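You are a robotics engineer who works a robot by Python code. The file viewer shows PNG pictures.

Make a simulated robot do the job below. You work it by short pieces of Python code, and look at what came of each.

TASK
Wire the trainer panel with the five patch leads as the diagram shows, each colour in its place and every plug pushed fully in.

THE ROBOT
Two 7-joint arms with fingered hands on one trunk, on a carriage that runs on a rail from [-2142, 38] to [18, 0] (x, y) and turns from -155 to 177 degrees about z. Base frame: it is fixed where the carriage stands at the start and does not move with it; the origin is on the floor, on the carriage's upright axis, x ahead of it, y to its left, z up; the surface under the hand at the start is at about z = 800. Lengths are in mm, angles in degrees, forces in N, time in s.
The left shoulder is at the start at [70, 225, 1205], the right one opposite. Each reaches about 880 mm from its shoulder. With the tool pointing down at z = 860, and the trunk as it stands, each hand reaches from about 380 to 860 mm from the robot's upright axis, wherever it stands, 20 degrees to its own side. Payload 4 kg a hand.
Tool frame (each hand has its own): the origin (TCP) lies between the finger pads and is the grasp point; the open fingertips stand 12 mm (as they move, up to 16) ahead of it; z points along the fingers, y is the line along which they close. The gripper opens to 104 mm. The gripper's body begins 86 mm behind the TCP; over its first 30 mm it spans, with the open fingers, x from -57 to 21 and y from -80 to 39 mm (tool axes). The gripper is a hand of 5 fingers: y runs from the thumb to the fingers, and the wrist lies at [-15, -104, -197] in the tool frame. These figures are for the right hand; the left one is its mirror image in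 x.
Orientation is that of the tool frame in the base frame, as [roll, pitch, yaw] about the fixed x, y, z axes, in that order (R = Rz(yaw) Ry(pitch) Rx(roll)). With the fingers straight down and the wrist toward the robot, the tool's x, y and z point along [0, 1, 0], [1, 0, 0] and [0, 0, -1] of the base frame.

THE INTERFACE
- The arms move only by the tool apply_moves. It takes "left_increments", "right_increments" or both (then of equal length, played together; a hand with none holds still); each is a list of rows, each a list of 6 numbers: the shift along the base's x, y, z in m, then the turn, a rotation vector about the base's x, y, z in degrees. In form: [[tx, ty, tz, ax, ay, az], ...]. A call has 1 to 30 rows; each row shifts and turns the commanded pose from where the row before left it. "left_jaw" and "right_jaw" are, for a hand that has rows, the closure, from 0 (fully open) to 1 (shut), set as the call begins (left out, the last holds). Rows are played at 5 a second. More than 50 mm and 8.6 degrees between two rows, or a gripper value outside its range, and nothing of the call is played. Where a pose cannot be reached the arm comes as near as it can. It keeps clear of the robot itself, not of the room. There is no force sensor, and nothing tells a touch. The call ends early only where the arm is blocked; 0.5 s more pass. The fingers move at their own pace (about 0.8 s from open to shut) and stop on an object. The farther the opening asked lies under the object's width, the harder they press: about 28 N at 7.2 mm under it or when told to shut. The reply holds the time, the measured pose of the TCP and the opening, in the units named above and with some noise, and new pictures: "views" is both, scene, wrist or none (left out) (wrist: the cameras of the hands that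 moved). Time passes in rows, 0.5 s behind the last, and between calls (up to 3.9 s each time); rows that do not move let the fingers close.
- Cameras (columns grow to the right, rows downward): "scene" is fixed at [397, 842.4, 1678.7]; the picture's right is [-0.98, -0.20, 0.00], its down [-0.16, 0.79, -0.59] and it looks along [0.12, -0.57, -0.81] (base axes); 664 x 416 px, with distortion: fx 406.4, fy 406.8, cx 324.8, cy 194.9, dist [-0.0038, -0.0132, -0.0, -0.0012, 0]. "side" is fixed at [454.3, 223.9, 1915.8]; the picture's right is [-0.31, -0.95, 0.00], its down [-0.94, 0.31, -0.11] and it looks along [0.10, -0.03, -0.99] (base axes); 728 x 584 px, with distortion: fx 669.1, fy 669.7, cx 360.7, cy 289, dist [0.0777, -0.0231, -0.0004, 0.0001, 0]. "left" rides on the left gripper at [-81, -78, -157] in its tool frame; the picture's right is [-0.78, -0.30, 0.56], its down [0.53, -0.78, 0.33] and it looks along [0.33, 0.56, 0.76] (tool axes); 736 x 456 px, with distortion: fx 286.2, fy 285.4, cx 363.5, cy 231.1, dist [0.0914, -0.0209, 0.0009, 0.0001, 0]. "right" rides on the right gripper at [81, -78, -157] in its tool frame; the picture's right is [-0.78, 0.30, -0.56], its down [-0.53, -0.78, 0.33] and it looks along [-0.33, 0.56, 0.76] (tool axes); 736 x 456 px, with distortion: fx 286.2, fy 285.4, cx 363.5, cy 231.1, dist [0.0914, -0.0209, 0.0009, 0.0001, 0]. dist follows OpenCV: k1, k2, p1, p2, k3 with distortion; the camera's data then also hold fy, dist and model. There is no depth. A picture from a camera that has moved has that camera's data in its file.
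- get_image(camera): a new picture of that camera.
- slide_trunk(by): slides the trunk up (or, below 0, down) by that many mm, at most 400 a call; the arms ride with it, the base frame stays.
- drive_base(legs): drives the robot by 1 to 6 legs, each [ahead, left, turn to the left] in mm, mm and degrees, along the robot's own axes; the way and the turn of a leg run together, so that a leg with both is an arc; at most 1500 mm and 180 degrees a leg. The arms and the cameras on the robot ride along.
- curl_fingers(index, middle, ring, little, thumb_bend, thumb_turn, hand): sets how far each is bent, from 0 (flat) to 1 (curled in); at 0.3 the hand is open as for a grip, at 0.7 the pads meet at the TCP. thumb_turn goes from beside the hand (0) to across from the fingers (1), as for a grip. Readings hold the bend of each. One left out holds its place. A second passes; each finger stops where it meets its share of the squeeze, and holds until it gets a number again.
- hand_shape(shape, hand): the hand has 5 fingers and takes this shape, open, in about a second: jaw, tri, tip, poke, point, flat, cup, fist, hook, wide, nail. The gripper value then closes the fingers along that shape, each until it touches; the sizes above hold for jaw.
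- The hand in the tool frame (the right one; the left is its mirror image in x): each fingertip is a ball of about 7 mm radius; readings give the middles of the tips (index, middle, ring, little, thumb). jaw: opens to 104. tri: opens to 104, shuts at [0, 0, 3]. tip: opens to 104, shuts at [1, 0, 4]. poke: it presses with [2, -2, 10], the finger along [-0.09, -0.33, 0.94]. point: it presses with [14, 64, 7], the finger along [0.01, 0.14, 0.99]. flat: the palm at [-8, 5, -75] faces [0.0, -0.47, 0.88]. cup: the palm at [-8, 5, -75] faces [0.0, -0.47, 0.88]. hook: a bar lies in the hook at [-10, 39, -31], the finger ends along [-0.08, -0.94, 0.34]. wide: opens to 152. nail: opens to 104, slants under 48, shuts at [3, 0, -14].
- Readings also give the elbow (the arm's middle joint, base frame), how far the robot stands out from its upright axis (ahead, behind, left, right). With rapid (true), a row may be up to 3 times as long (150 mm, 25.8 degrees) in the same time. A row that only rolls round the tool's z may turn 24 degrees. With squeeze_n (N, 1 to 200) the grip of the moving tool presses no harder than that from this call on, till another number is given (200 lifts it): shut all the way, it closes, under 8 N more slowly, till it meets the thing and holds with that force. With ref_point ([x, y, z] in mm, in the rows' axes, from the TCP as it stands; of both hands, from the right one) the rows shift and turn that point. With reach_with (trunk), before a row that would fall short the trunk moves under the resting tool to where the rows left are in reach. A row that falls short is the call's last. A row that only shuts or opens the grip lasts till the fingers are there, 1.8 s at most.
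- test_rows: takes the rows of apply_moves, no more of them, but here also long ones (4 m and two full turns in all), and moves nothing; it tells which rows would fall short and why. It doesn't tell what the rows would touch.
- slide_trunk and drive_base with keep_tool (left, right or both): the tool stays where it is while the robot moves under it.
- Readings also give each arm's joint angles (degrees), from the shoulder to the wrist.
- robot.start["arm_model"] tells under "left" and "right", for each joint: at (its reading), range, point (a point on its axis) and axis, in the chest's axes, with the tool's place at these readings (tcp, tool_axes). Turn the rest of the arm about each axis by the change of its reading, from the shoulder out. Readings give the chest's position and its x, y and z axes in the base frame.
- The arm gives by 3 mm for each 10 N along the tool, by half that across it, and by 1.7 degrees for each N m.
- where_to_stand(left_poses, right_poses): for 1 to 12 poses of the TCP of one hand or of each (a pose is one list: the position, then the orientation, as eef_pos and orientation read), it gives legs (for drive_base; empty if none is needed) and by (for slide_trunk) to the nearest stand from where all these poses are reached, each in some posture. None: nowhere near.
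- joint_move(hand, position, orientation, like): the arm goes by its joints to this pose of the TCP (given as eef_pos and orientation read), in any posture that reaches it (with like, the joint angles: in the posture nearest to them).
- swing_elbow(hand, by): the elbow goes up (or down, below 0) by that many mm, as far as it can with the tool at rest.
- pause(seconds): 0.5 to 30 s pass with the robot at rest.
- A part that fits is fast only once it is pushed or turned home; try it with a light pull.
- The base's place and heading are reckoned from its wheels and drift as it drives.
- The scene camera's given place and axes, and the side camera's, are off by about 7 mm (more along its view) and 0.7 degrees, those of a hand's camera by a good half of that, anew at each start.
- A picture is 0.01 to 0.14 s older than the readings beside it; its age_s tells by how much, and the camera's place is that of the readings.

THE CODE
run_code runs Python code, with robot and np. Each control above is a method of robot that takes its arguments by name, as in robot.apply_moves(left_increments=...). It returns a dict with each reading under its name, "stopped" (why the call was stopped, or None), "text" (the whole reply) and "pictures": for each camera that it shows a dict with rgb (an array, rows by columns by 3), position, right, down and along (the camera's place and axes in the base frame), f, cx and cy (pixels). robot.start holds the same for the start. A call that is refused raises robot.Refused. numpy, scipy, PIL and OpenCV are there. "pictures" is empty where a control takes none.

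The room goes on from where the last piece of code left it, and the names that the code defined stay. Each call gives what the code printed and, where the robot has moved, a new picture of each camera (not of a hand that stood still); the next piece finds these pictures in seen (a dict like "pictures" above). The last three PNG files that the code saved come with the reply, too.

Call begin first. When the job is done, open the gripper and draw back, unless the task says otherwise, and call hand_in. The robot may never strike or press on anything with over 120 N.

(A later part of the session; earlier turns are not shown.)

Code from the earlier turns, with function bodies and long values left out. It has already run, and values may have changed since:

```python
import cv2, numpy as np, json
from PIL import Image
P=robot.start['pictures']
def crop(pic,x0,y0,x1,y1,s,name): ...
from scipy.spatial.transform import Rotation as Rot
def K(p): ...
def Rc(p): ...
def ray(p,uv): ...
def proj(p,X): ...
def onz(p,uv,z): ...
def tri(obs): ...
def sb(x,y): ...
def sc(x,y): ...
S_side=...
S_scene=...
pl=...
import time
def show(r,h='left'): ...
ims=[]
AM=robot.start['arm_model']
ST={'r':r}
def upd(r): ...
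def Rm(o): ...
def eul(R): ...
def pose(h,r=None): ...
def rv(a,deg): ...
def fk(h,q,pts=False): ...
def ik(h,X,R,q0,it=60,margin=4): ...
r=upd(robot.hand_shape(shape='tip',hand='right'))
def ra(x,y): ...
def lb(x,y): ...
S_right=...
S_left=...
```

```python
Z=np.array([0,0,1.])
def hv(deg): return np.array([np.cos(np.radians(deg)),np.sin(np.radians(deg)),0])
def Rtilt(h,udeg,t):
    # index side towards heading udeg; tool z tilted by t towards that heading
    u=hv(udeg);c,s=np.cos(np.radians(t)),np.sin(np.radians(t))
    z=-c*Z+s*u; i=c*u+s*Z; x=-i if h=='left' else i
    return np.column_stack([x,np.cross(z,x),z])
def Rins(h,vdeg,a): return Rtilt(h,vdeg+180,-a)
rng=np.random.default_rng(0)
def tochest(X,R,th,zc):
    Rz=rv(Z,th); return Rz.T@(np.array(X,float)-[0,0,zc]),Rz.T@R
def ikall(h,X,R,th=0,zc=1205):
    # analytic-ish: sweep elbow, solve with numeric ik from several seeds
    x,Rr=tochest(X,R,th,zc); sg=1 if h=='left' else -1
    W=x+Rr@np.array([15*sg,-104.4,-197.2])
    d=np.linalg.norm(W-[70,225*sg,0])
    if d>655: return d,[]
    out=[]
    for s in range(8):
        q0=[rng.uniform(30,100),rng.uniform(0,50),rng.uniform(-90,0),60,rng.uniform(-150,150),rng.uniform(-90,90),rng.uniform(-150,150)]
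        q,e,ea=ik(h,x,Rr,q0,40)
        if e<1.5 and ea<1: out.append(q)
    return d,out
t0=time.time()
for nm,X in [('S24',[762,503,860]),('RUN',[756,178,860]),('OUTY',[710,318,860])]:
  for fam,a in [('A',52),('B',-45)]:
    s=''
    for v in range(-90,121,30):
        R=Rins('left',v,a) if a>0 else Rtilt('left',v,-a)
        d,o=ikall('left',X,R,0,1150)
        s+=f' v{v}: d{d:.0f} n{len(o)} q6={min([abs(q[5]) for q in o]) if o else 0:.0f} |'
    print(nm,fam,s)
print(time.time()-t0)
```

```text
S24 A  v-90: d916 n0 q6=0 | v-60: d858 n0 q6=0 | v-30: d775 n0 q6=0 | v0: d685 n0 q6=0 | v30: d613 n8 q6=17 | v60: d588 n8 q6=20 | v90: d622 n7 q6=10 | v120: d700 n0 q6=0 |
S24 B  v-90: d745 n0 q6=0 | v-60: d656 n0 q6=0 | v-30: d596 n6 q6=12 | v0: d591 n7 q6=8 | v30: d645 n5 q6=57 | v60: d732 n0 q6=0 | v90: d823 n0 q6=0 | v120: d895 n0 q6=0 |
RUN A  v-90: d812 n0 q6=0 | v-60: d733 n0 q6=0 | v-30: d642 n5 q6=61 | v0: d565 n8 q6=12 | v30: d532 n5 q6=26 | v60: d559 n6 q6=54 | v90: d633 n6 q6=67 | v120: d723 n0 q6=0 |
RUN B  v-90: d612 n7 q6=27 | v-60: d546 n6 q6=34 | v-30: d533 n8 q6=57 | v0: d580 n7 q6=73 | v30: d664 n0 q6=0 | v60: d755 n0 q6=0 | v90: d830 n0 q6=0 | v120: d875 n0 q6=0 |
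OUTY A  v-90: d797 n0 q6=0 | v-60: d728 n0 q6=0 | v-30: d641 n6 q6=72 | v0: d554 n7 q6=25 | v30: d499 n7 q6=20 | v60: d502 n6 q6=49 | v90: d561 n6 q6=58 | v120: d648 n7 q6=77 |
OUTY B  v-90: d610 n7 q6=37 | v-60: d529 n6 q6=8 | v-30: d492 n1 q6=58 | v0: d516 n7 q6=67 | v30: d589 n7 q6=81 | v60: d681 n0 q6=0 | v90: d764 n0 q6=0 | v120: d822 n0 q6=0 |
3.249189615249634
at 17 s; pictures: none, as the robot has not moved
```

```python
for nm,a,b in [('board BL',(364,183),(263,149)),('board TL',(355,19),(196,64))]:
    print(nm,*tri([(P['side'],a),(P['scene'],b)]))
print('table edge',onz(P['side'],(82,453),810),onz(P['side'],(440,340),810),onz(P['side'],(3,150),810))
TC={}
for h in ['left','right']:
    X,R=pose(h,robot.start); TC[h]=(R.T@(P[h]['position']-X),R.T@Rc(P[h]).T); print(h,TC[h][0]); print(np.round(TC[h][1],3).tolist())
CMD={h:pose(h) for h in ['left','right']}
def rows_to(X0,R0,X,R,mm,dg):
    dX=np.array(X,float)-X0; w=Rot.from_matrix(R@R0.T).as_rotvec(degrees=True)
    n=max(1,int(np.ceil(max(np.linalg.norm(dX)/mm,np.linalg.norm(w)/dg)-1e-9)))
    return [list(np.r_[dX/1000/n,w/n])]*n
def mv(h,X=None,R=None,mm=25,dg=6,jaw=None,views=None,hold=0,sq=None,test=True,quiet=False,d=None):
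    X0,R0=CMD[h]
    if d is not None: X=X0+np.array(d,float)
    X=X0 if X is None else np.array(X,float); R=R0 if R is None else R
    rows=rows_to(X0,R0,X,R,mm,dg)+[[0.]*6]*hold
    rows=[[float(v) for v in r_] for r_ in rows]
    while rows:
        part,rows=rows[:30],rows[30:]
        kw={h+'_increments':part}
        if jaw is not None: kw[h+'_jaw']=float(jaw)
        if sq is not None: kw['squeeze_n']=sq
        if views and not rows: kw['views']=views
        r=upd(robot.apply_moves(**kw))
        if r['stopped']:
            print('STOPPED',r['stopped']); CMD[h]=pose(h); show(r,h); raise RuntimeError('stopped')
    CMD[h]=(X,R)
    x,Rr=pose(h)
    if not quiet: print(h,'at',x,'err',x-X,'ang',round(np.degrees(Rot.from_matrix(Rr@R.T).magnitude()),2),'w',r[h+'_width'],'q',np.round(r[h+'_joint angles']).astype(int),'el',np.round(r[h+'_elbow']).astype(int),'zc',r['chest position'][2])
    return r
def test(h,wps):
    X0,R0=CMD[h];rows=[]
    for X,R in wps:
        rows+=rows_to(X0,R0,X,R,60,15); X0,R0=np.array(X,float),R
    t=robot.test_rows(**{h+'_increments':[[float(v) for v in r_] for r_ in rows]}); print(len(rows),'rows:',t['text'])
def shot(h):
    r=robot.get_image(camera=h); p=r['pictures'][h]
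    if h in('left','right'):
        if h+'_eef_pos' in r: upd(r)
        # tool pose from camera data
        Rt=Rc(p).T@TC[h][1].T; p['Rt']=Rt; p['Xt']=p['position']-Rt@TC[h][0]; p['h']=h
    return p
test('left',[([600,420,970],Rtilt('left',-90,0))])
r=mv('left',[600,420,970],Rtilt('left',-90,0),hold=2)
CAL=[shot('left')]; print(CAL[0]['Xt'],robot.get_image(camera='left').keys())
```

```text
board BL [725.5 127.  837. ] [4.9, 4.9]
board TL [ 876.5   90.4 1068.9] [5.9, 5.9]
table edge [456.9 690.6 810. ] [447.5  88.7 810. ] [974.2 679.5 810. ]
left [ -82.8  -76.6 -157. ]
[[-0.776, 0.534, 0.335], [-0.296, -0.778, 0.555], [0.557, 0.331, 0.761]]
right [  80.2  -77.7 -158.4]
[[-0.777, -0.534, -0.334], [0.296, -0.778, 0.554], [-0.555, 0.331, 0.763]]
5 rows: every row is in reach
left fingertips at the last pose, as now bent (base frame): [[660.0, 420.0, 968.0], [596.0, 428.0, 1017.0], [593.0, 444.0, 1026.0], [591.0, 455.0, 1032.0], [542.0, 420.0, 968.0]]
left at [601.1 418.8 971.1] err [ 1.1 -1.2  1.1] ang 0.0 w 103.6 q [ 44  63 -35  94  59 -69  21] el [ 201  524 1098] zc 1204.8
[601.7 419.7 972.8] dict_keys(['stopped', 'text', 'taken', 'pictures'])
at 20 s; pictures: scene, left, side
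```

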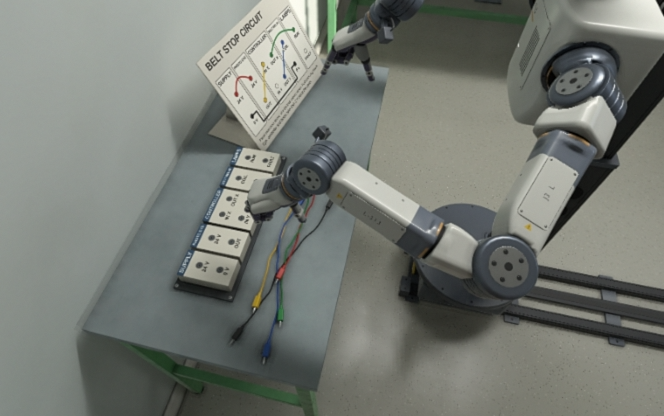

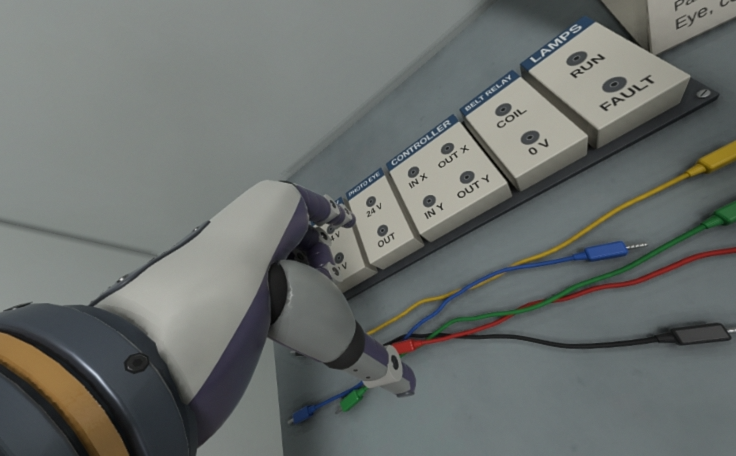

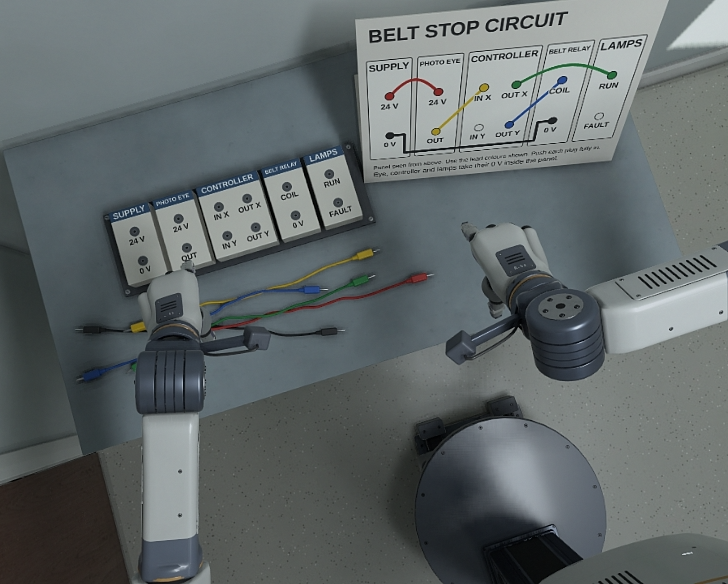

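```python
np.set_printoptions(precision=2,suppress=True,linewidth=170)
for i in range(4):
    r=upd(robot.apply_moves(left_increments=[[0]*6],views='wrist')); p=r['pictures']['left']
    X,R=pose('left'); x,Rf=fk('left',r['left_joint angles'])
    print(X,r['left_orientation'],'cam',p['position'],'rel',R.T@(p['position']-X),'fk',x+r['chest position'],r['chest position'],r['robot x, y, heading'],np.degrees(Rot.from_matrix((R.T@Rc(p).T)@TC['left'][1].T).as_rotvec()))
    g=robot.get_image(camera='left'); print('   ',g['pictures']['left']['position'],g['taken'],g['text'])
```

```text
[603.6 420.6 970.7] [-180.0, 0.0, 90.0] cam [ 524.8  336.6 1127.2] rel [ -84.   -78.8 -156.5] fk [602.39 418.13 969.68] [0.9, -1.4, 1204.7] [1.4, -0.8, -0.3] [ 0.03  0.02 -0.  ]
    [ 524.8  336.6 1127.2]  taken
[603.2 420.6 971. ] [-180.0, 0.0, 90.0] cam [ 524.3  336.5 1127.4] rel [ -84.1  -78.9 -156.4] fk [601.92 418.07 969.7 ] [0.4, -1.4, 1204.7] [1.4, -0.8, -0.3] [-0.    0.02 -0.01]
    [ 524.3  336.5 1127.4]  taken
[603.4 420.7 970.8] [-180.0, 0.0, 90.0] cam [ 524.6  336.6 1127.3] rel [ -84.1  -78.8 -156.5] fk [602.22 418.07 969.7 ] [0.7, -1.4, 1204.7] [1.4, -0.8, -0.3] [ 0.01  0.02 -0.01]
    [ 524.6  336.6 1127.3]  taken
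[603.3 420.7 970.9] [-180.0, 0.0, 90.0] cam [ 524.4  336.6 1127.4] rel [ -84.1  -78.9 -156.5] fk [602.12 418.07 969.7 ] [0.6, -1.4, 1204.7] [1.4, -0.8, -0.3] [ 0.01  0.02 -0.01]
    [ 524.4  336.6 1127.4]  taken
at 21 s; pictures: scene, side
```

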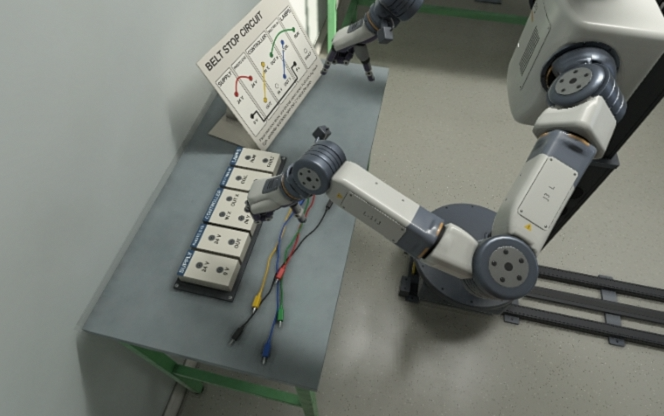

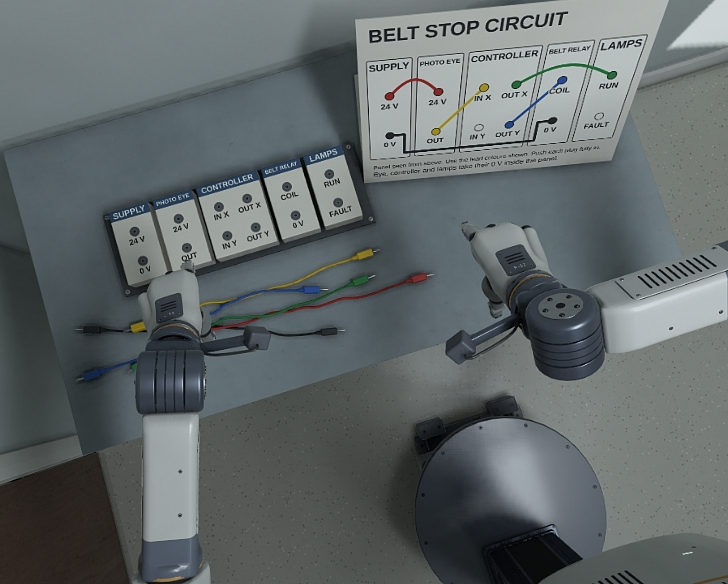

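```python
np.set_printoptions(precision=1,suppress=True,linewidth=170)
TC['left']=(np.array([-82.5,-78,-157.]),TC['left'][1])
def shot(h):
    r=robot.get_image(camera=h); p=r['pictures'][h]; p['h']=h
    if h in('left','right'):
        p['Xc'],p['Rcmd']=CMD[h]; p['Xm'],p['Rm']=pose(h); p['q']=ST['r'][h+'_joint angles']; p['tips']=np.array(ST['r'][h+'_fingertips'])
        p['chest']=np.array(ST['r']['chest position']); p['w']=ST['r'][h+'_width']
    return p
CAL=[shot('left')]
wps=[([680,520,950],Rtilt('left',-90,0)),([720,480,950],Rtilt('left',-60,0)),([700,400,960],Rtilt('left',-70,20)),([690,330,940],Rtilt('left',-90,0)),([640,300,960],Rtilt('left',-120,-10)),
([720,330,930],Rtilt('left',-125,-30)),([740,400,930],Rins('left',45,52)),([740,500,930],Rins('left',45,52)),([720,480,960],Rins('left',70,45))]
test('left',wps)
for X,R in wps:
    mv('left',X,R,hold=4,jaw=0.75); CAL.append(shot('left'))
def sheet(ims,name,cols=2,s=1):
    ims=[i['rgb'] if isinstance(i,dict) else i for i in ims]
    H=max(i.shape[0] for i in ims);W=max(i.shape[1] for i in ims);n=len(ims);rws=(n+cols-1)//cols
    o=np.zeros((H*rws,W*cols,3),np.uint8)
    for k,i in enumerate(ims): o[(k//cols)*H:(k//cols)*H+i.shape[0],(k%cols)*W:(k%cols)*W+i.shape[1]]=i
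    if s!=1:o=cv2.resize(o,None,fx=s,fy=s,interpolation=cv2.INTER_CUBIC)
    Image.fromarray(o).save(name)
sheet(CAL[1:5],'a.png'); sheet(CAL[5:],'b.png')
```

```text
20 rows: every row is in reach
left fingertips at the last pose, as now bent (base frame): [[776.0, 460.0, 957.0], [707.0, 455.0, 998.0], [706.0, 461.0, 1017.0], [707.0, 465.0, 1029.0], [665.0, 501.0, 958.0]]
left at [680.2 518.2 947.7] err [ 0.2 -1.8 -2.3] ang 0.0 w 25.6 q [ 56  52 -35  59  62 -64  -6] el [ 264  484 1099] zc 1204.7
left at [719.8 480.8 950.1] err [-0.2  0.8  0.1] ang 0.22 w 25.8 q [ 62  43 -43  58  37 -70  36] el [ 308  448 1098] zc 1204.3
left at [699.1 399.  960.1] err [-0.9 -1.   0.1] ang 0.3 w 25.8 q [ 50  48 -32  74  54 -64  36] el [ 261  468 1065] zc 1204.3
left at [691.  331.  940.9] err [1.  1.  0.9] ang 0.41 w 25.8 q [ 55  43 -43  79  46 -70  23] el [ 293  448 1069] zc 1204.3
left at [641.2 299.1 959.2] err [ 1.2 -0.9 -0.8] ang 0.33 w 25.8 q [ 53  50 -45  93  58 -68  -2] el [ 263  477 1081] zc 1205.6
left at [722.3 328.9 929.5] err [ 2.3 -1.1 -0.5] ang 0.14 w 25.8 q [ 56  42 -51  79  42 -57 -14] el [ 292  443 1073] zc 1205.6
left at [741.6 402.4 929.9] err [ 1.6  2.4 -0.1] ang 0.14 w 25.8 q [ 51  50 -53  79  32 -37 -25] el [ 259  474 1071] zc 1205.6
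left at [741.5 500.9 931.2] err [1.5 0.9 1.2] ang 0.14 w 25.8 q [ 55  55 -58  68  54 -26 -45] el [ 245  496 1096] zc 1205.6
left at [721.8 478.  959.3] err [ 1.8 -2.  -0.7] ang 0.36 w 25.8 q [ 56  50 -52  76  25 -56  -6] el [ 270  476 1088] zc 1203.5
at 38 s; pictures: scene, left, side, a.png, b.png
```

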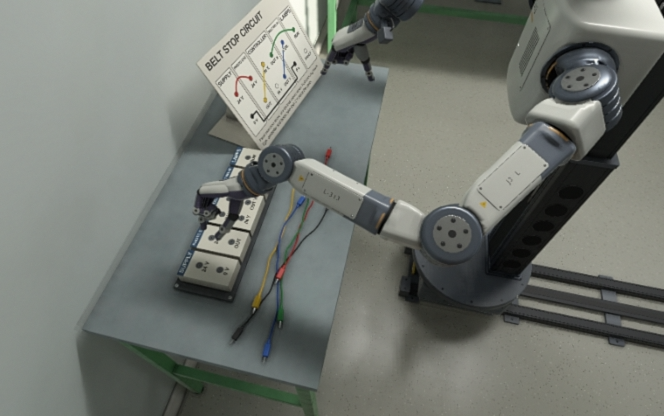

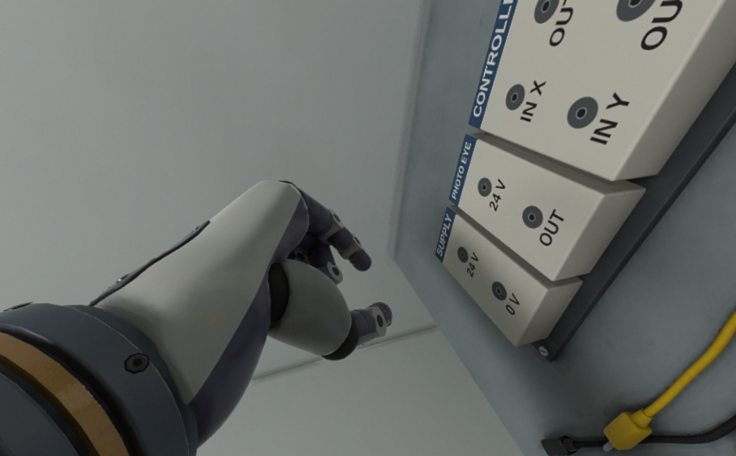

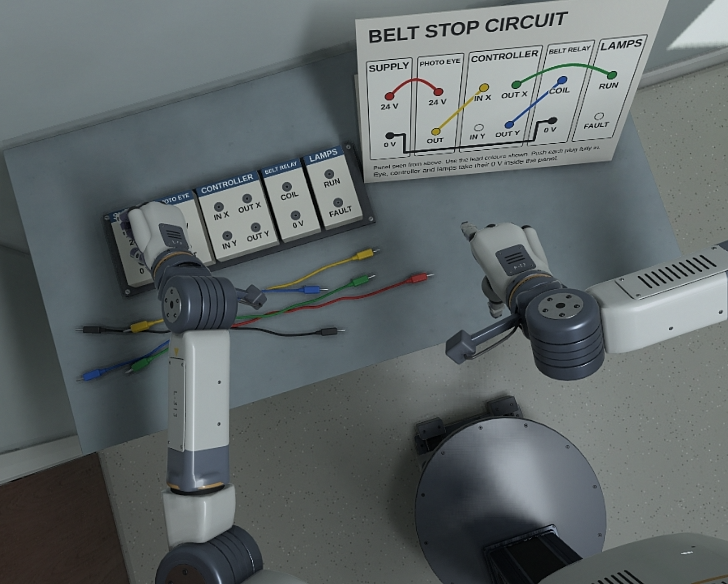

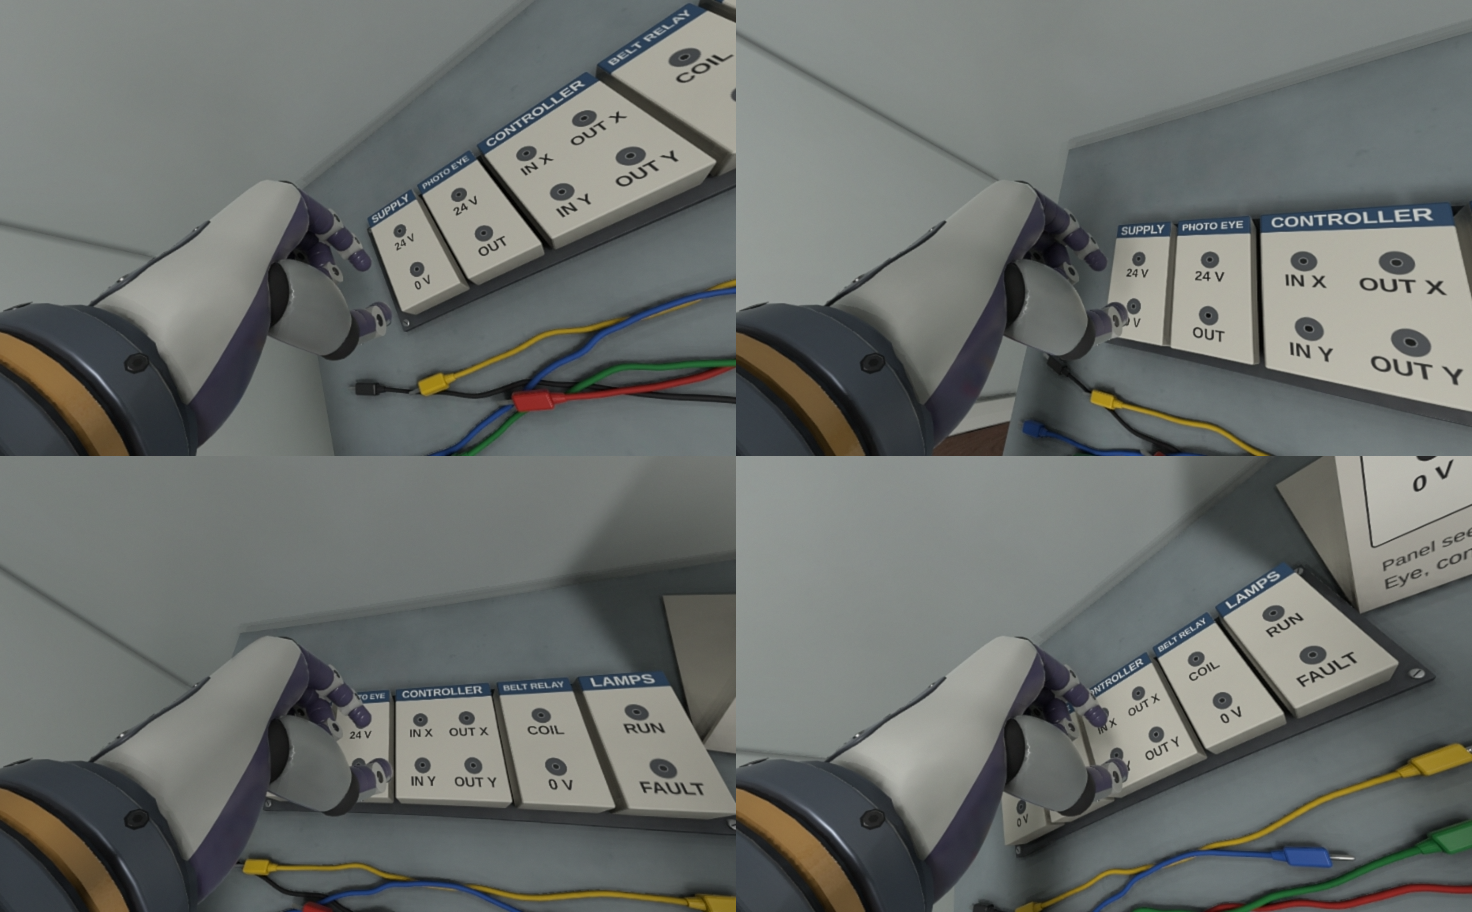

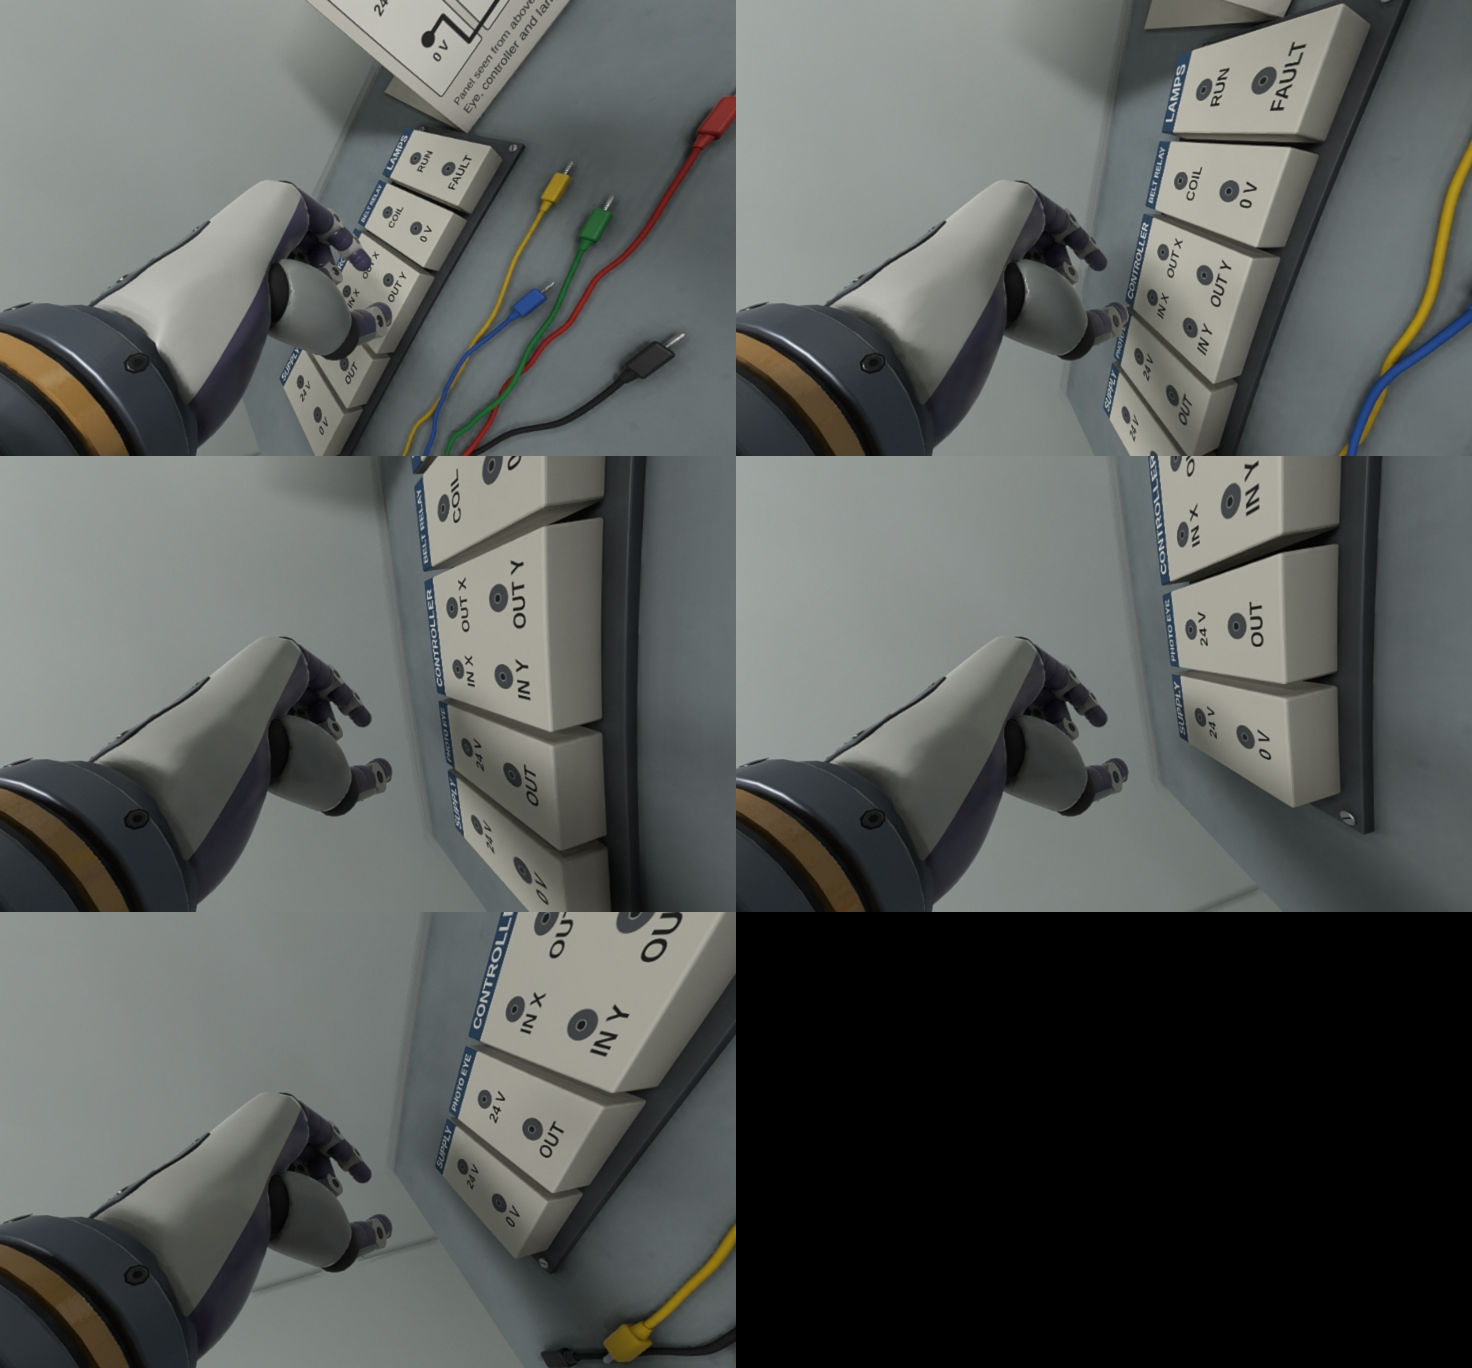

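```python
from scipy.optimize import least_squares
from scipy import ndimage as ndi
SK={k:tri([(P['side'],S_side[k]),(P['scene'],S_scene[k])])[0] for k in S_side}
for k in SK: SK[k][2]=842; SK[k][0]+=6
def withpose(p,C,Rw):
    q=dict(p); q['position']=np.array(C,float); q['right'],q['down'],q['along']=Rw[:,0],Rw[:,1],Rw[:,2]; return q
def ortho(p,c,half,res,z=None):
    # top view: up = +x, left = +y
    hx,hy=(half,half) if np.isscalar(half) else half
    gx=np.arange(-hx,hx+1e-6,res);gy=np.arange(-hy,hy+1e-6,res)
    A,B=np.meshgrid(-gx,-gy,indexing='ij')
    X=np.stack([c[0]+A,c[1]+B,np.full_like(A,c[2] if z is None else z)],-1)
    Xc=(X.reshape(-1,3)-p['position'])@Rc(p).T
    xn=Xc[:,:2]/Xc[:,2:]; r2=(xn**2).sum(1); k1,k2,p1,p2,k3=p['dist']
    f=1+k1*r2+k2*r2**2+k3*r2**3
    u=xn[:,0]*f+2*p1*xn[:,0]*xn[:,1]+p2*(r2+2*xn[:,0]**2); v=xn[:,1]*f+p1*(r2+2*xn[:,1]**2)+2*p2*xn[:,0]*xn[:,1]
    u=u*p['f']+p['cx']; v=v*p['fy']+p['cy']; bad=(Xc[:,2]<10)|(r2>2.6); u[bad]=-99
    u=u.reshape(A.shape).astype(np.float32);v=v.reshape(A.shape).astype(np.float32)
    im=cv2.remap(p['rgb'],u,v,cv2.INTER_CUBIC,borderValue=(255,0,255))
    return im,X
def findsock(p,c,half=24,res=0.4,rad=8.0):
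    im,X=ortho(p,c,half,res); g=im.astype(float).mean(2); out=(im[...,1]<30)&(im[...,0]>200)
    if out.mean()>0.45: return None
    n=int(12/res); yy,xx=np.mgrid[-n:n+1,-n:n+1]*res; rr=np.hypot(xx,yy)
    T=np.where(rr<rad,0,1).astype(np.float32); M=((rr>3.8)&(rr<10.5)).astype(np.float32)
    sc_=cv2.matchTemplate(g.astype(np.float32),T,cv2.TM_CCOEFF_NORMED,mask=M); sc_=np.nan_to_num(sc_,nan=0,posinf=0,neginf=0)
    i,j=np.unravel_index(sc_.argmax(),sc_.shape); s=sc_[i,j]; ci,cj=float(i+n),float(j+n)
    if s<0.7: return None
    for it in range(2):
        pts=[]
        for th in np.arange(0,360,7.5):
            rs=np.arange(5,11.01,0.2); dd=np.array([np.cos(np.radians(th)),np.sin(np.radians(th))])
            co=np.array([ci,cj])[:,None]+dd[:,None]*rs/res
            if ndi.map_coordinates(out.astype(float),co,order=1).max()>0: continue
            v=ndi.map_coordinates(g,co,order=1); lo=v[:4].mean(); hi=v[-8:].max()
            if hi-lo<25: continue
            k=np.argmax(v>(lo+hi)/2)
            if k==0: continue
            pts.append(np.array([ci,cj])+dd*(rs[k-1]+0.2*((lo+hi)/2-v[k-1])/(v[k]-v[k-1]))/res)
        if len(pts)<40: return None
        pts=np.array(pts); f=least_squares(lambda a:(np.hypot(*(pts-a[:2]).T)-a[2])*res,[ci,cj,rad/res],loss='soft_l1',f_scale=0.2)
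        ci,cj=f.x[:2]
    rms=np.sqrt(np.mean(f.fun**2))
    if rms>0.5: return None
    W=np.array([c[0]+half-ci*res,c[1]+half-cj*res,c[2]])
    return proj(p,W)[0],W,f.x[2]*res,s,rms
# initial: PnP from rough matches
for p in CAL:
    p['obs']={}
    for k in SK:
        f=findsock(p,SK[k],half=30)
        if f: p['obs'][k]=f[0]
    print({k:np.round(onz(p,v,842)[:2]-SK[k][:2]).astype(int).tolist() for k,v in p['obs'].items()})
```

```text
{'S0': [2, 6], 'P24': [2, 6], 'POUT': [2, 6], 'INX': [1, 6], 'INY': [1, 6], 'OUTX': [2, 6], 'OUTY': [0, 7], 'COIL': [1, 6], 'R0': [1, 7], 'RUN': [0, 6], 'FAULT': [0, 7]}
{'S24': [3, 10], 'S0': [2, 9], 'P24': [2, 9], 'POUT': [2, 9], 'INX': [2, 9], 'INY': [2, 10], 'OUTX': [2, 9], 'OUTY': [1, 10], 'COIL': [2, 9]}
{'S24': [3, 10], 'S0': [2, 10], 'P24': [2, 9], 'POUT': [2, 9], 'INX': [2, 9], 'INY': [2, 9], 'OUTX': [2, 9], 'OUTY': [1, 10]}
{'INX': [3, 8], 'INY': [3, 8], 'OUTX': [3, 8], 'OUTY': [2, 8], 'COIL': [3, 8], 'R0': [3, 9], 'RUN': [2, 9], 'FAULT': [2, 9]}
{'S0': [3, 7], 'INY': [2, 6], 'OUTX': [3, 6], 'OUTY': [2, 6], 'COIL': [2, 6], 'R0': [2, 6], 'RUN': [2, 6], 'FAULT': [1, 6]}
{'S24': [6, 5], 'S0': [5, 4], 'INX': [5, 4], 'OUTY': [4, 4], 'COIL': [5, 3], 'R0': [4, 4], 'RUN': [4, 3], 'FAULT': [3, 4]}
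{'S24': [6, 6], 'P24': [5, 6], 'POUT': [5, 6], 'INX': [4, 6], 'INY': [4, 6], 'OUTX': [5, 6], 'OUTY': [4, 7], 'COIL': [4, 6], 'R0': [4, 7], 'RUN': [3, 6], 'FAULT': [3, 7]}
{'S24': [9, 11], 'S0': [7, 11], 'P24': [8, 9], 'POUT': [7, 10], 'INX': [7, 8], 'INY': [6, 9], 'OUTX': [7, 8], 'OUTY': [5, 9], 'COIL': [5, 7]}
{'S24': [7, 11], 'S0': [6, 11], 'P24': [5, 10], 'POUT': [5, 11], 'INX': [5, 10], 'INY': [4, 11]}
{'S24': [5, 12], 'S0': [4, 12], 'P24': [4, 11], 'POUT': [4, 11], 'INX': [3, 11], 'INY': [3, 11]}
at 38 s; pictures: none, as the robot has not moved
```

```python
keys=list(SK)
def campose(h,X,R,T=None):
    T=T or TC[h]; return X+R@T[0],R@T[1]
def ortn(M):
    u,s,vt=np.linalg.svd(M); return u@vt
TC={h:(TC[h][0],ortn(TC[h][1])) for h in TC}
def BA(views,mode='cmd',sp=0.8,sa=0.12):
    n=len(views)
    def unpack(a):
        T=(TC0[0]+a[:3],TC0[1]@Rot.from_rotvec(a[3:6],degrees=True).as_matrix())
        S={k:np.r_[SK[k][:2]+a[7+2*i:9+2*i],842+a[6]] for i,k in enumerate(keys)}
        return T,S,a[31:].reshape(n,6)
    def res(a):
        T,S,D=unpack(a); o=[a[:3]/4,a[3:6]/0.5]
        for p,d in zip(views,D):
            if mode=='cmd': X,R=p['Xc'],p['Rcmd']
            elif mode=='meas': X,R=p['Xm'],p['Rm']
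            elif mode=='cam': R=Rc(p).T@TC0[1].T; X=p['position']-R@TC0[0]
            elif mode=='avg':
                R=p['Rm']; X=(p['Xm']+p['Xc']+p['position']-R@TC0[0])/3
            C,Rw=campose('left',X+d[:3],Rot.from_rotvec(d[3:],degrees=True).as_matrix()@R,T); q=withpose(p,C,Rw)
            ks=list(p['obs']); o.append(((proj(q,[S[k] for k in ks])-np.array([p['obs'][k] for k in ks]))/0.15).ravel()); o.append(d[:3]/sp); o.append(d[3:]/sa)
        return np.concatenate(o)
    f=least_squares(res,np.zeros(31+6*n),loss='soft_l1',f_scale=2); T,S,D=unpack(f.x)
    cov=np.linalg.inv(f.jac.T@f.jac)
    print(mode,'cost',round(f.cost,1),len(f.fun),'cam',T[0],f.x[3:6].round(2).tolist(),'z',round(842+f.x[6],1),'sd',np.sqrt(np.diag(cov))[:9].round(2).tolist(),'Drms',D.std(0).round(2).tolist())
    return T,S,D
TC0=(np.array([-81,-78,-157.]),TC['left'][1])
out={m:BA(CAL,m) for m in ['cmd','meas','cam','avg']}
T,S,D=out['cmd']; print(D.round(2).tolist()); print(S)
print([ (p['Rm'].T@(p['position']-p['Xm'])).round(1).tolist() for p in CAL])
```

```text
cmd cost 21.1 234 cam [ -83.4  -77.1 -161.6] [-0.39, 0.26, -0.35] z 839.0 sd [0.95, 1.19, 1.24, 0.11, 0.07, 0.09, 1.72, 1.57, 0.64] Drms [0.61, 0.79, 0.44, 0.06, 0.05, 0.1]
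meas cost 18.3 234 cam [ -83.1  -76.9 -162.7] [-0.52, 0.34, -0.35] z 840.8 sd [0.91, 1.18, 1.16, 0.11, 0.07, 0.09, 1.57, 1.5, 0.65] Drms [0.69, 0.68, 0.61, 0.05, 0.03, 0.08]
cam cost 11.7 234 cam [ -83.2  -77.9 -163.8] [-0.55, 0.32, -0.22] z 842.5 sd [0.86, 1.14, 1.15, 0.11, 0.07, 0.09, 1.53, 1.46, 0.62] Drms [0.34, 0.51, 0.55, 0.04, 0.03, 0.03]
avg cost 10.1 234 cam [ -83.   -77.1 -162.8] [-0.51, 0.33, -0.33] z 841.1 sd [0.86, 1.12, 1.1, 0.11, 0.07, 0.09, 1.51, 1.43, 0.6] Drms [0.31, 0.24, 0.33, 0.05, 0.03, 0.08]
[[0.3, 0.45, 0.07, 0.05, 0.01, 0.0], [-0.89, -0.93, -0.75, 0.03, 0.05, -0.03], [0.31, 0.07, 0.1, -0.06, -0.03, -0.08], [-0.19, 0.4, 0.38, -0.02, -0.04, 0.05], [-0.57, 0.77, 0.15, 0.02, 0.02, 0.24], [-0.74, -0.14, 0.07, 0.03, 0.03, 0.06], [0.95, -0.72, -0.13, 0.04, 0.06, 0.06], [-0.31, 0.77, -0.67, -0.07, 0.1, -0.11], [0.3, 0.54, 0.85, -0.04, 0.07, -0.04], [0.88, -1.75, -0.08, 0.17, -0.08, -0.07]]
{'S24': array([769. , 512.5, 839. ]), 'S0': array([718.7, 513.4, 839. ]), 'P24': array([767.6, 439.2, 839. ]), 'POUT': array([717.2, 440.1, 839. ]), 'INX': array([766.3, 370.8, 839. ]), 'INY': array([715.9, 371.8, 839. ]), 'OUTX': array([765.3, 322.6, 839. ]), 'OUTY': array([715. , 323.6, 839. ]), 'COIL': array([764. , 254.4, 839. ]), 'R0': array([713.7, 255.4, 839. ]), 'RUN': array([762.6, 181.1, 839. ]), 'FAULT': array([712.3, 182.1, 839. ])}
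[[-84.1, -78.9, -156.5], [-82.5, -78.1, -159.7], [-83.6, -77.7, -159.1], [-82.1, -75.2, -158.0], [-82.1, -79.0, -157.5], [-81.8, -77.1, -159.5], [-80.9, -76.7, -158.2], [-80.4, -76.6, -159.9], [-79.4, -77.0, -157.5], [-80.3, -77.1, -158.0]]
at 38 s; pictures: none, as the robot has not moved
```

```python
PAT={}
for (a,b),c in zip([('S24','S0'),('P24','POUT'),('INX','INY'),('OUTX','OUTY'),('COIL','R0'),('RUN','FAULT')],[165,92,24,-24,-92,-165]):
    PAT[a]=np.array([25,c,0.]);PAT[b]=np.array([-25,c,0.])
def panel(a): return {k:np.array(a[:3])+rv(Z,a[3])@PAT[k] for k in PAT}
T0={'left':(np.array([-81,-78,-157.]),TC['left'][1]),'right':(np.array([81,-78,-157.]),TC['right'][1])}
def avgpose(p):
    R=p['Rm']; return (p['Xm']+p['Xc']+p['position']-R@T0[p['h']][0])/3,R
def BA2(views,pan0,sp=0.5,sa=0.1,fixpan=False):
    n=len(views);h=views[0]['h']
    def unpack(a):
        T=(T0[h][0]+a[:3],T0[h][1]@Rot.from_rotvec(a[3:6],degrees=True).as_matrix())
        return T,np.array(pan0)+a[6:10],a[10:].reshape(n,6)
    def res(a):
        T,pn,D=unpack(a); S=panel(pn); o=[a[:3]/4,a[3:6]/0.5,a[6:10]/np.array([1,1,1,.2] if fixpan else [50]*4)]
        for p,d in zip(views,D):
            X,R=avgpose(p)
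            C,Rw=campose(h,X+d[:3],Rot.from_rotvec(d[3:],degrees=True).as_matrix()@R,T); q=withpose(p,C,Rw)
            ks=list(p['obs']); o.append(((proj(q,[S[k] for k in ks])-np.array([p['obs'][k] for k in ks]))/0.1).ravel()); o.append(d[:3]/sp); o.append(d[3:]/sa)
        return np.concatenate(o)
    f=least_squares(res,np.zeros(10+6*n),loss='soft_l1',f_scale=2); T,pn,D=unpack(f.x)
    cov=np.linalg.inv(f.jac.T@f.jac)
    print('cost',round(f.cost,1),len(f.fun),'cam',T[0],f.x[3:6].round(2).tolist(),'panel',pn.round(2).tolist(),'sd',np.sqrt(np.diag(cov))[:10].round(2).tolist(),'Drms',D.std(0).round(2).tolist())
    return T,pn,D
T,PAN,D=BA2(CAL,[740,347,841,-1.1]); TC['left']=T; SK=panel(PAN)
def refine(p,sp=0.7,sa=0.12,det=True,ks=None,half=16,verbose=False):
    h=p['h']; X,R=avgpose(p); q=withpose(p,*campose(h,X,R))
    if det:
        obs={}
        for k in (ks or SK):
            f=findsock(q,SK[k],half=half)
            if f and abs(f[2]-8)<0.8: obs[k]=f[0]
        p['obs']=obs
    kk=list(p['obs']); d=np.zeros(6); e=0
    def mk(d): return X+d[:3],Rot.from_rotvec(d[3:],degrees=True).as_matrix()@R
    if kk:
        def res(d): return np.r_[((proj(withpose(p,*campose(h,*mk(d))),[SK[k] for k in kk])-np.array([p['obs'][k] for k in kk]))/0.15).ravel(),d[:3]/sp,d[3:]/sa]
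        f=least_squares(res,d,loss='soft_l1',f_scale=2); d=f.x; e=np.sqrt(np.mean(f.fun[:-6]**2))*0.15
    q=withpose(p,*campose(h,*mk(d))); q['X'],q['R']=mk(d); q['raw']=p
    if verbose: print('refine',h,len(kk),'socks; X',q['X'],'X-cmd',q['X']-p['Xc'],'d',d.round(2).tolist(),'rms px %.2f'%e)
    return q
CR=[refine(p,verbose=True) for p in CAL]
print([round(findsock(CR[2],SK[k])[2],2) for k in ['INX','INY','OUTX','OUTY']])
ims=[]
for z in [805,815]:
    for i in [0,4,5]:
        im,_=ortho(CR[i],[570,230,z],(80,110),0.45); ims.append(im)
sheet(ims,'a.png',3)
ims=[]
for i in [1,2,9]:
    im,_=ortho(CR[i],[600,540,815],(80,130),0.35); ims.append(im)
sheet(ims,'b.png',2)
```

```text
cost 21.2 238 cam [ -82.7  -77.1 -163.3] [-0.57, 0.39, -0.34] panel [740.01, 347.18, 841.72, -0.97] sd [0.43, 0.7, 0.72, 0.07, 0.04, 0.06, 0.7, 0.34, 0.69, 0.08] Drms [0.27, 0.23, 0.32, 0.05, 0.03, 0.09]
refine left 11 socks; X [601.7 419.6 970.6] X-cmd [ 1.7 -0.4  0.6] d [-0.19, 0.2, 0.15, 0.05, 0.0, 0.05] rms px 0.04
refine left 9 socks; X [679.9 518.  949.4] X-cmd [-0.1 -2.  -0.6] d [-0.24, -0.31, 0.03, 0.0, 0.01, 0.01] rms px 0.02
refine left 8 socks; X [720.8 479.9 950.2] X-cmd [ 0.8 -0.1  0.2] d [0.44, 0.09, -0.59, 0.04, -0.01, 0.17] rms px 0.04
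refine left 8 socks; X [700.5 399.5 960.6] X-cmd [ 0.5 -0.5  0.6] d [0.13, 0.03, 0.11, -0.04, -0.0, 0.11] rms px 0.02
refine left 8 socks; X [690.4 330.3 940.5] X-cmd [0.4 0.3 0.5] d [0.09, -0.01, -0.24, -0.02, -0.0, -0.05] rms px 0.04
refine left 8 socks; X [640.3 299.2 960.2] X-cmd [ 0.3 -0.8  0.2] d [-0.57, 0.26, -0.05, 0.09, 0.06, -0.12] rms px 0.03
refine left 11 socks; X [722.1 329.2 930.3] X-cmd [ 2.1 -0.8  0.3] d [0.28, 0.37, 0.3, 0.03, -0.01, 0.01] rms px 0.02
refine left 9 socks; X [740.8 400.8 930.2] X-cmd [0.8 0.8 0.2] d [-0.08, -0.02, -0.53, -0.05, 0.05, -0.1] rms px 0.04
refine left 6 socks; X [741.3 500.2 931.6] X-cmd [1.3 0.2 1.6] d [-0.05, -0.34, 0.3, -0.04, 0.05, -0.06] rms px 0.03
refine left 6 socks; X [721.6 478.2 960.3] X-cmd [ 1.6 -1.8  0.3] d [0.13, -0.24, 0.37, 0.04, 0.04, 0.06] rms px 0.04
[np.float64(7.99), np.float64(8.0), np.float64(8.01), np.float64(8.02)]
at 38 s; pictures: a.png, b.png
```

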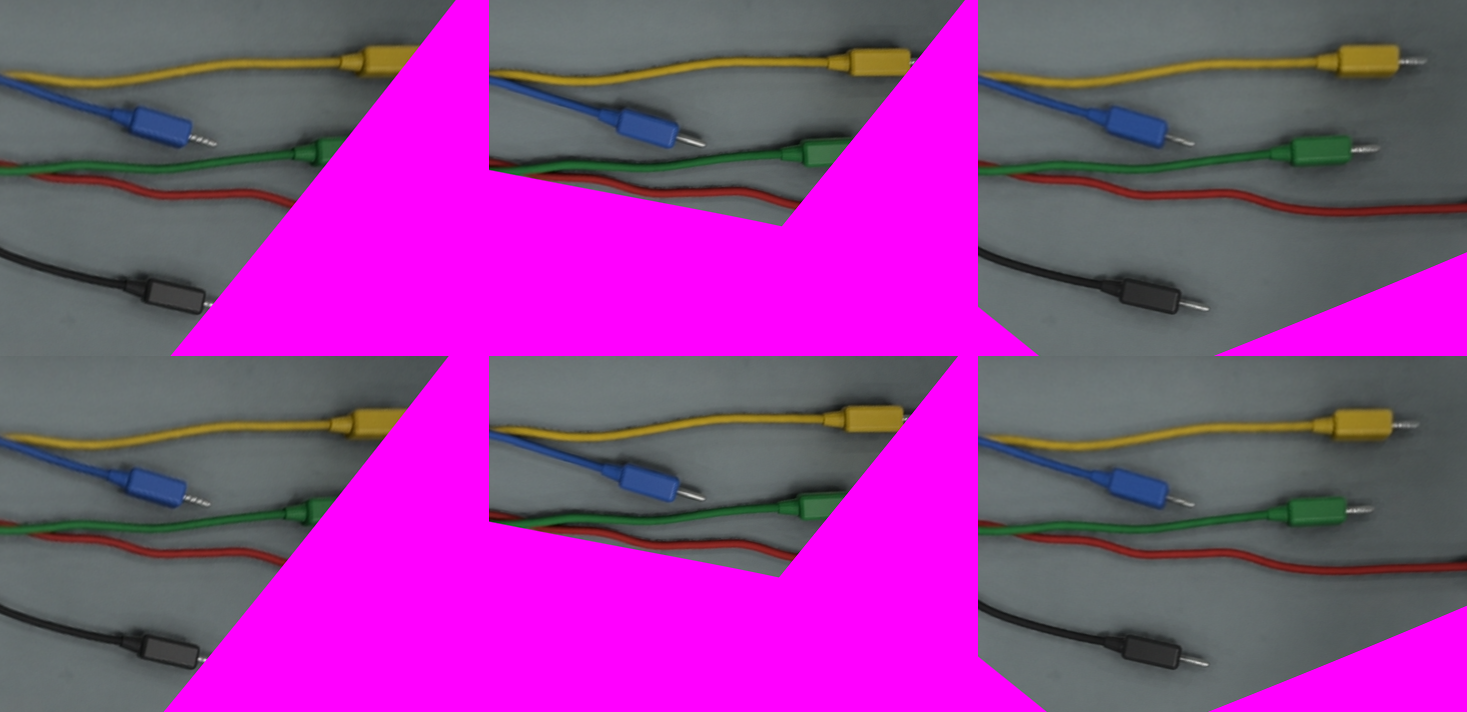

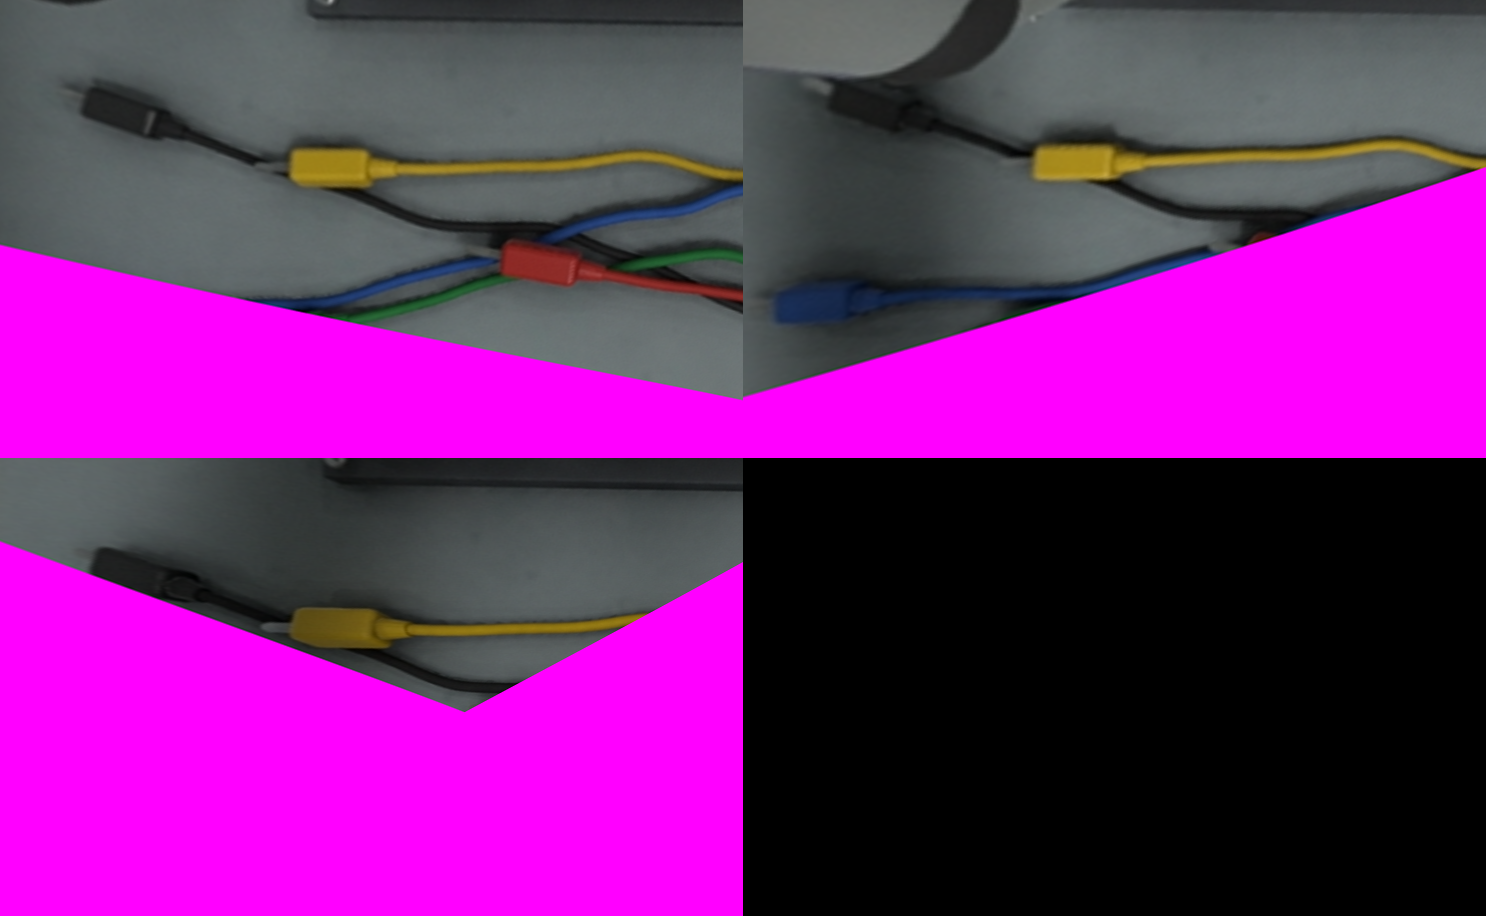

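```python
mv('left',[600,520,1020],Rtilt('left',-90,0))
wps=[([580,140,980],Rtilt('right',110,0)),([620,190,950],Rtilt('right',120,0)),([640,230,960],Rtilt('right',140,-15)),([650,230,930],Rtilt('right',130,-35)),([620,160,900],Rtilt('right',100,-20)),([600,130,880],Rtilt('right',90,-35)),([560,200,900],Rtilt('right',135,-10)),([560,250,960],Rtilt('right',160,10))]
test('right',wps)
```

```text
left at [ 600.8  520.8 1020.2] err [0.8 0.8 0.2] ang 0.37 w 25.8 q [ 50  68 -33  81  70 -70   4] el [ 187  537 1128] zc 1203.9
21 rows: right hand would fall short: row 8, 9, 10, 11, 13, 14, 15, 21 (row 8: the arm would meet the robot's body; short by 3.0 mm and 2.0 degrees; another posture of the arm reaches the last pose; with reach_with the robot looks for a place from which the rows are in reach)
right fingertips at the last pose, as now bent (base frame): [[579.0, 304.0, 957.0], [574.0, 241.0, 1004.0], [589.0, 231.0, 1009.0], [600.0, 226.0, 1014.0], [539.0, 193.0, 958.0]]
at 40 s; pictures: scene, left, side
```

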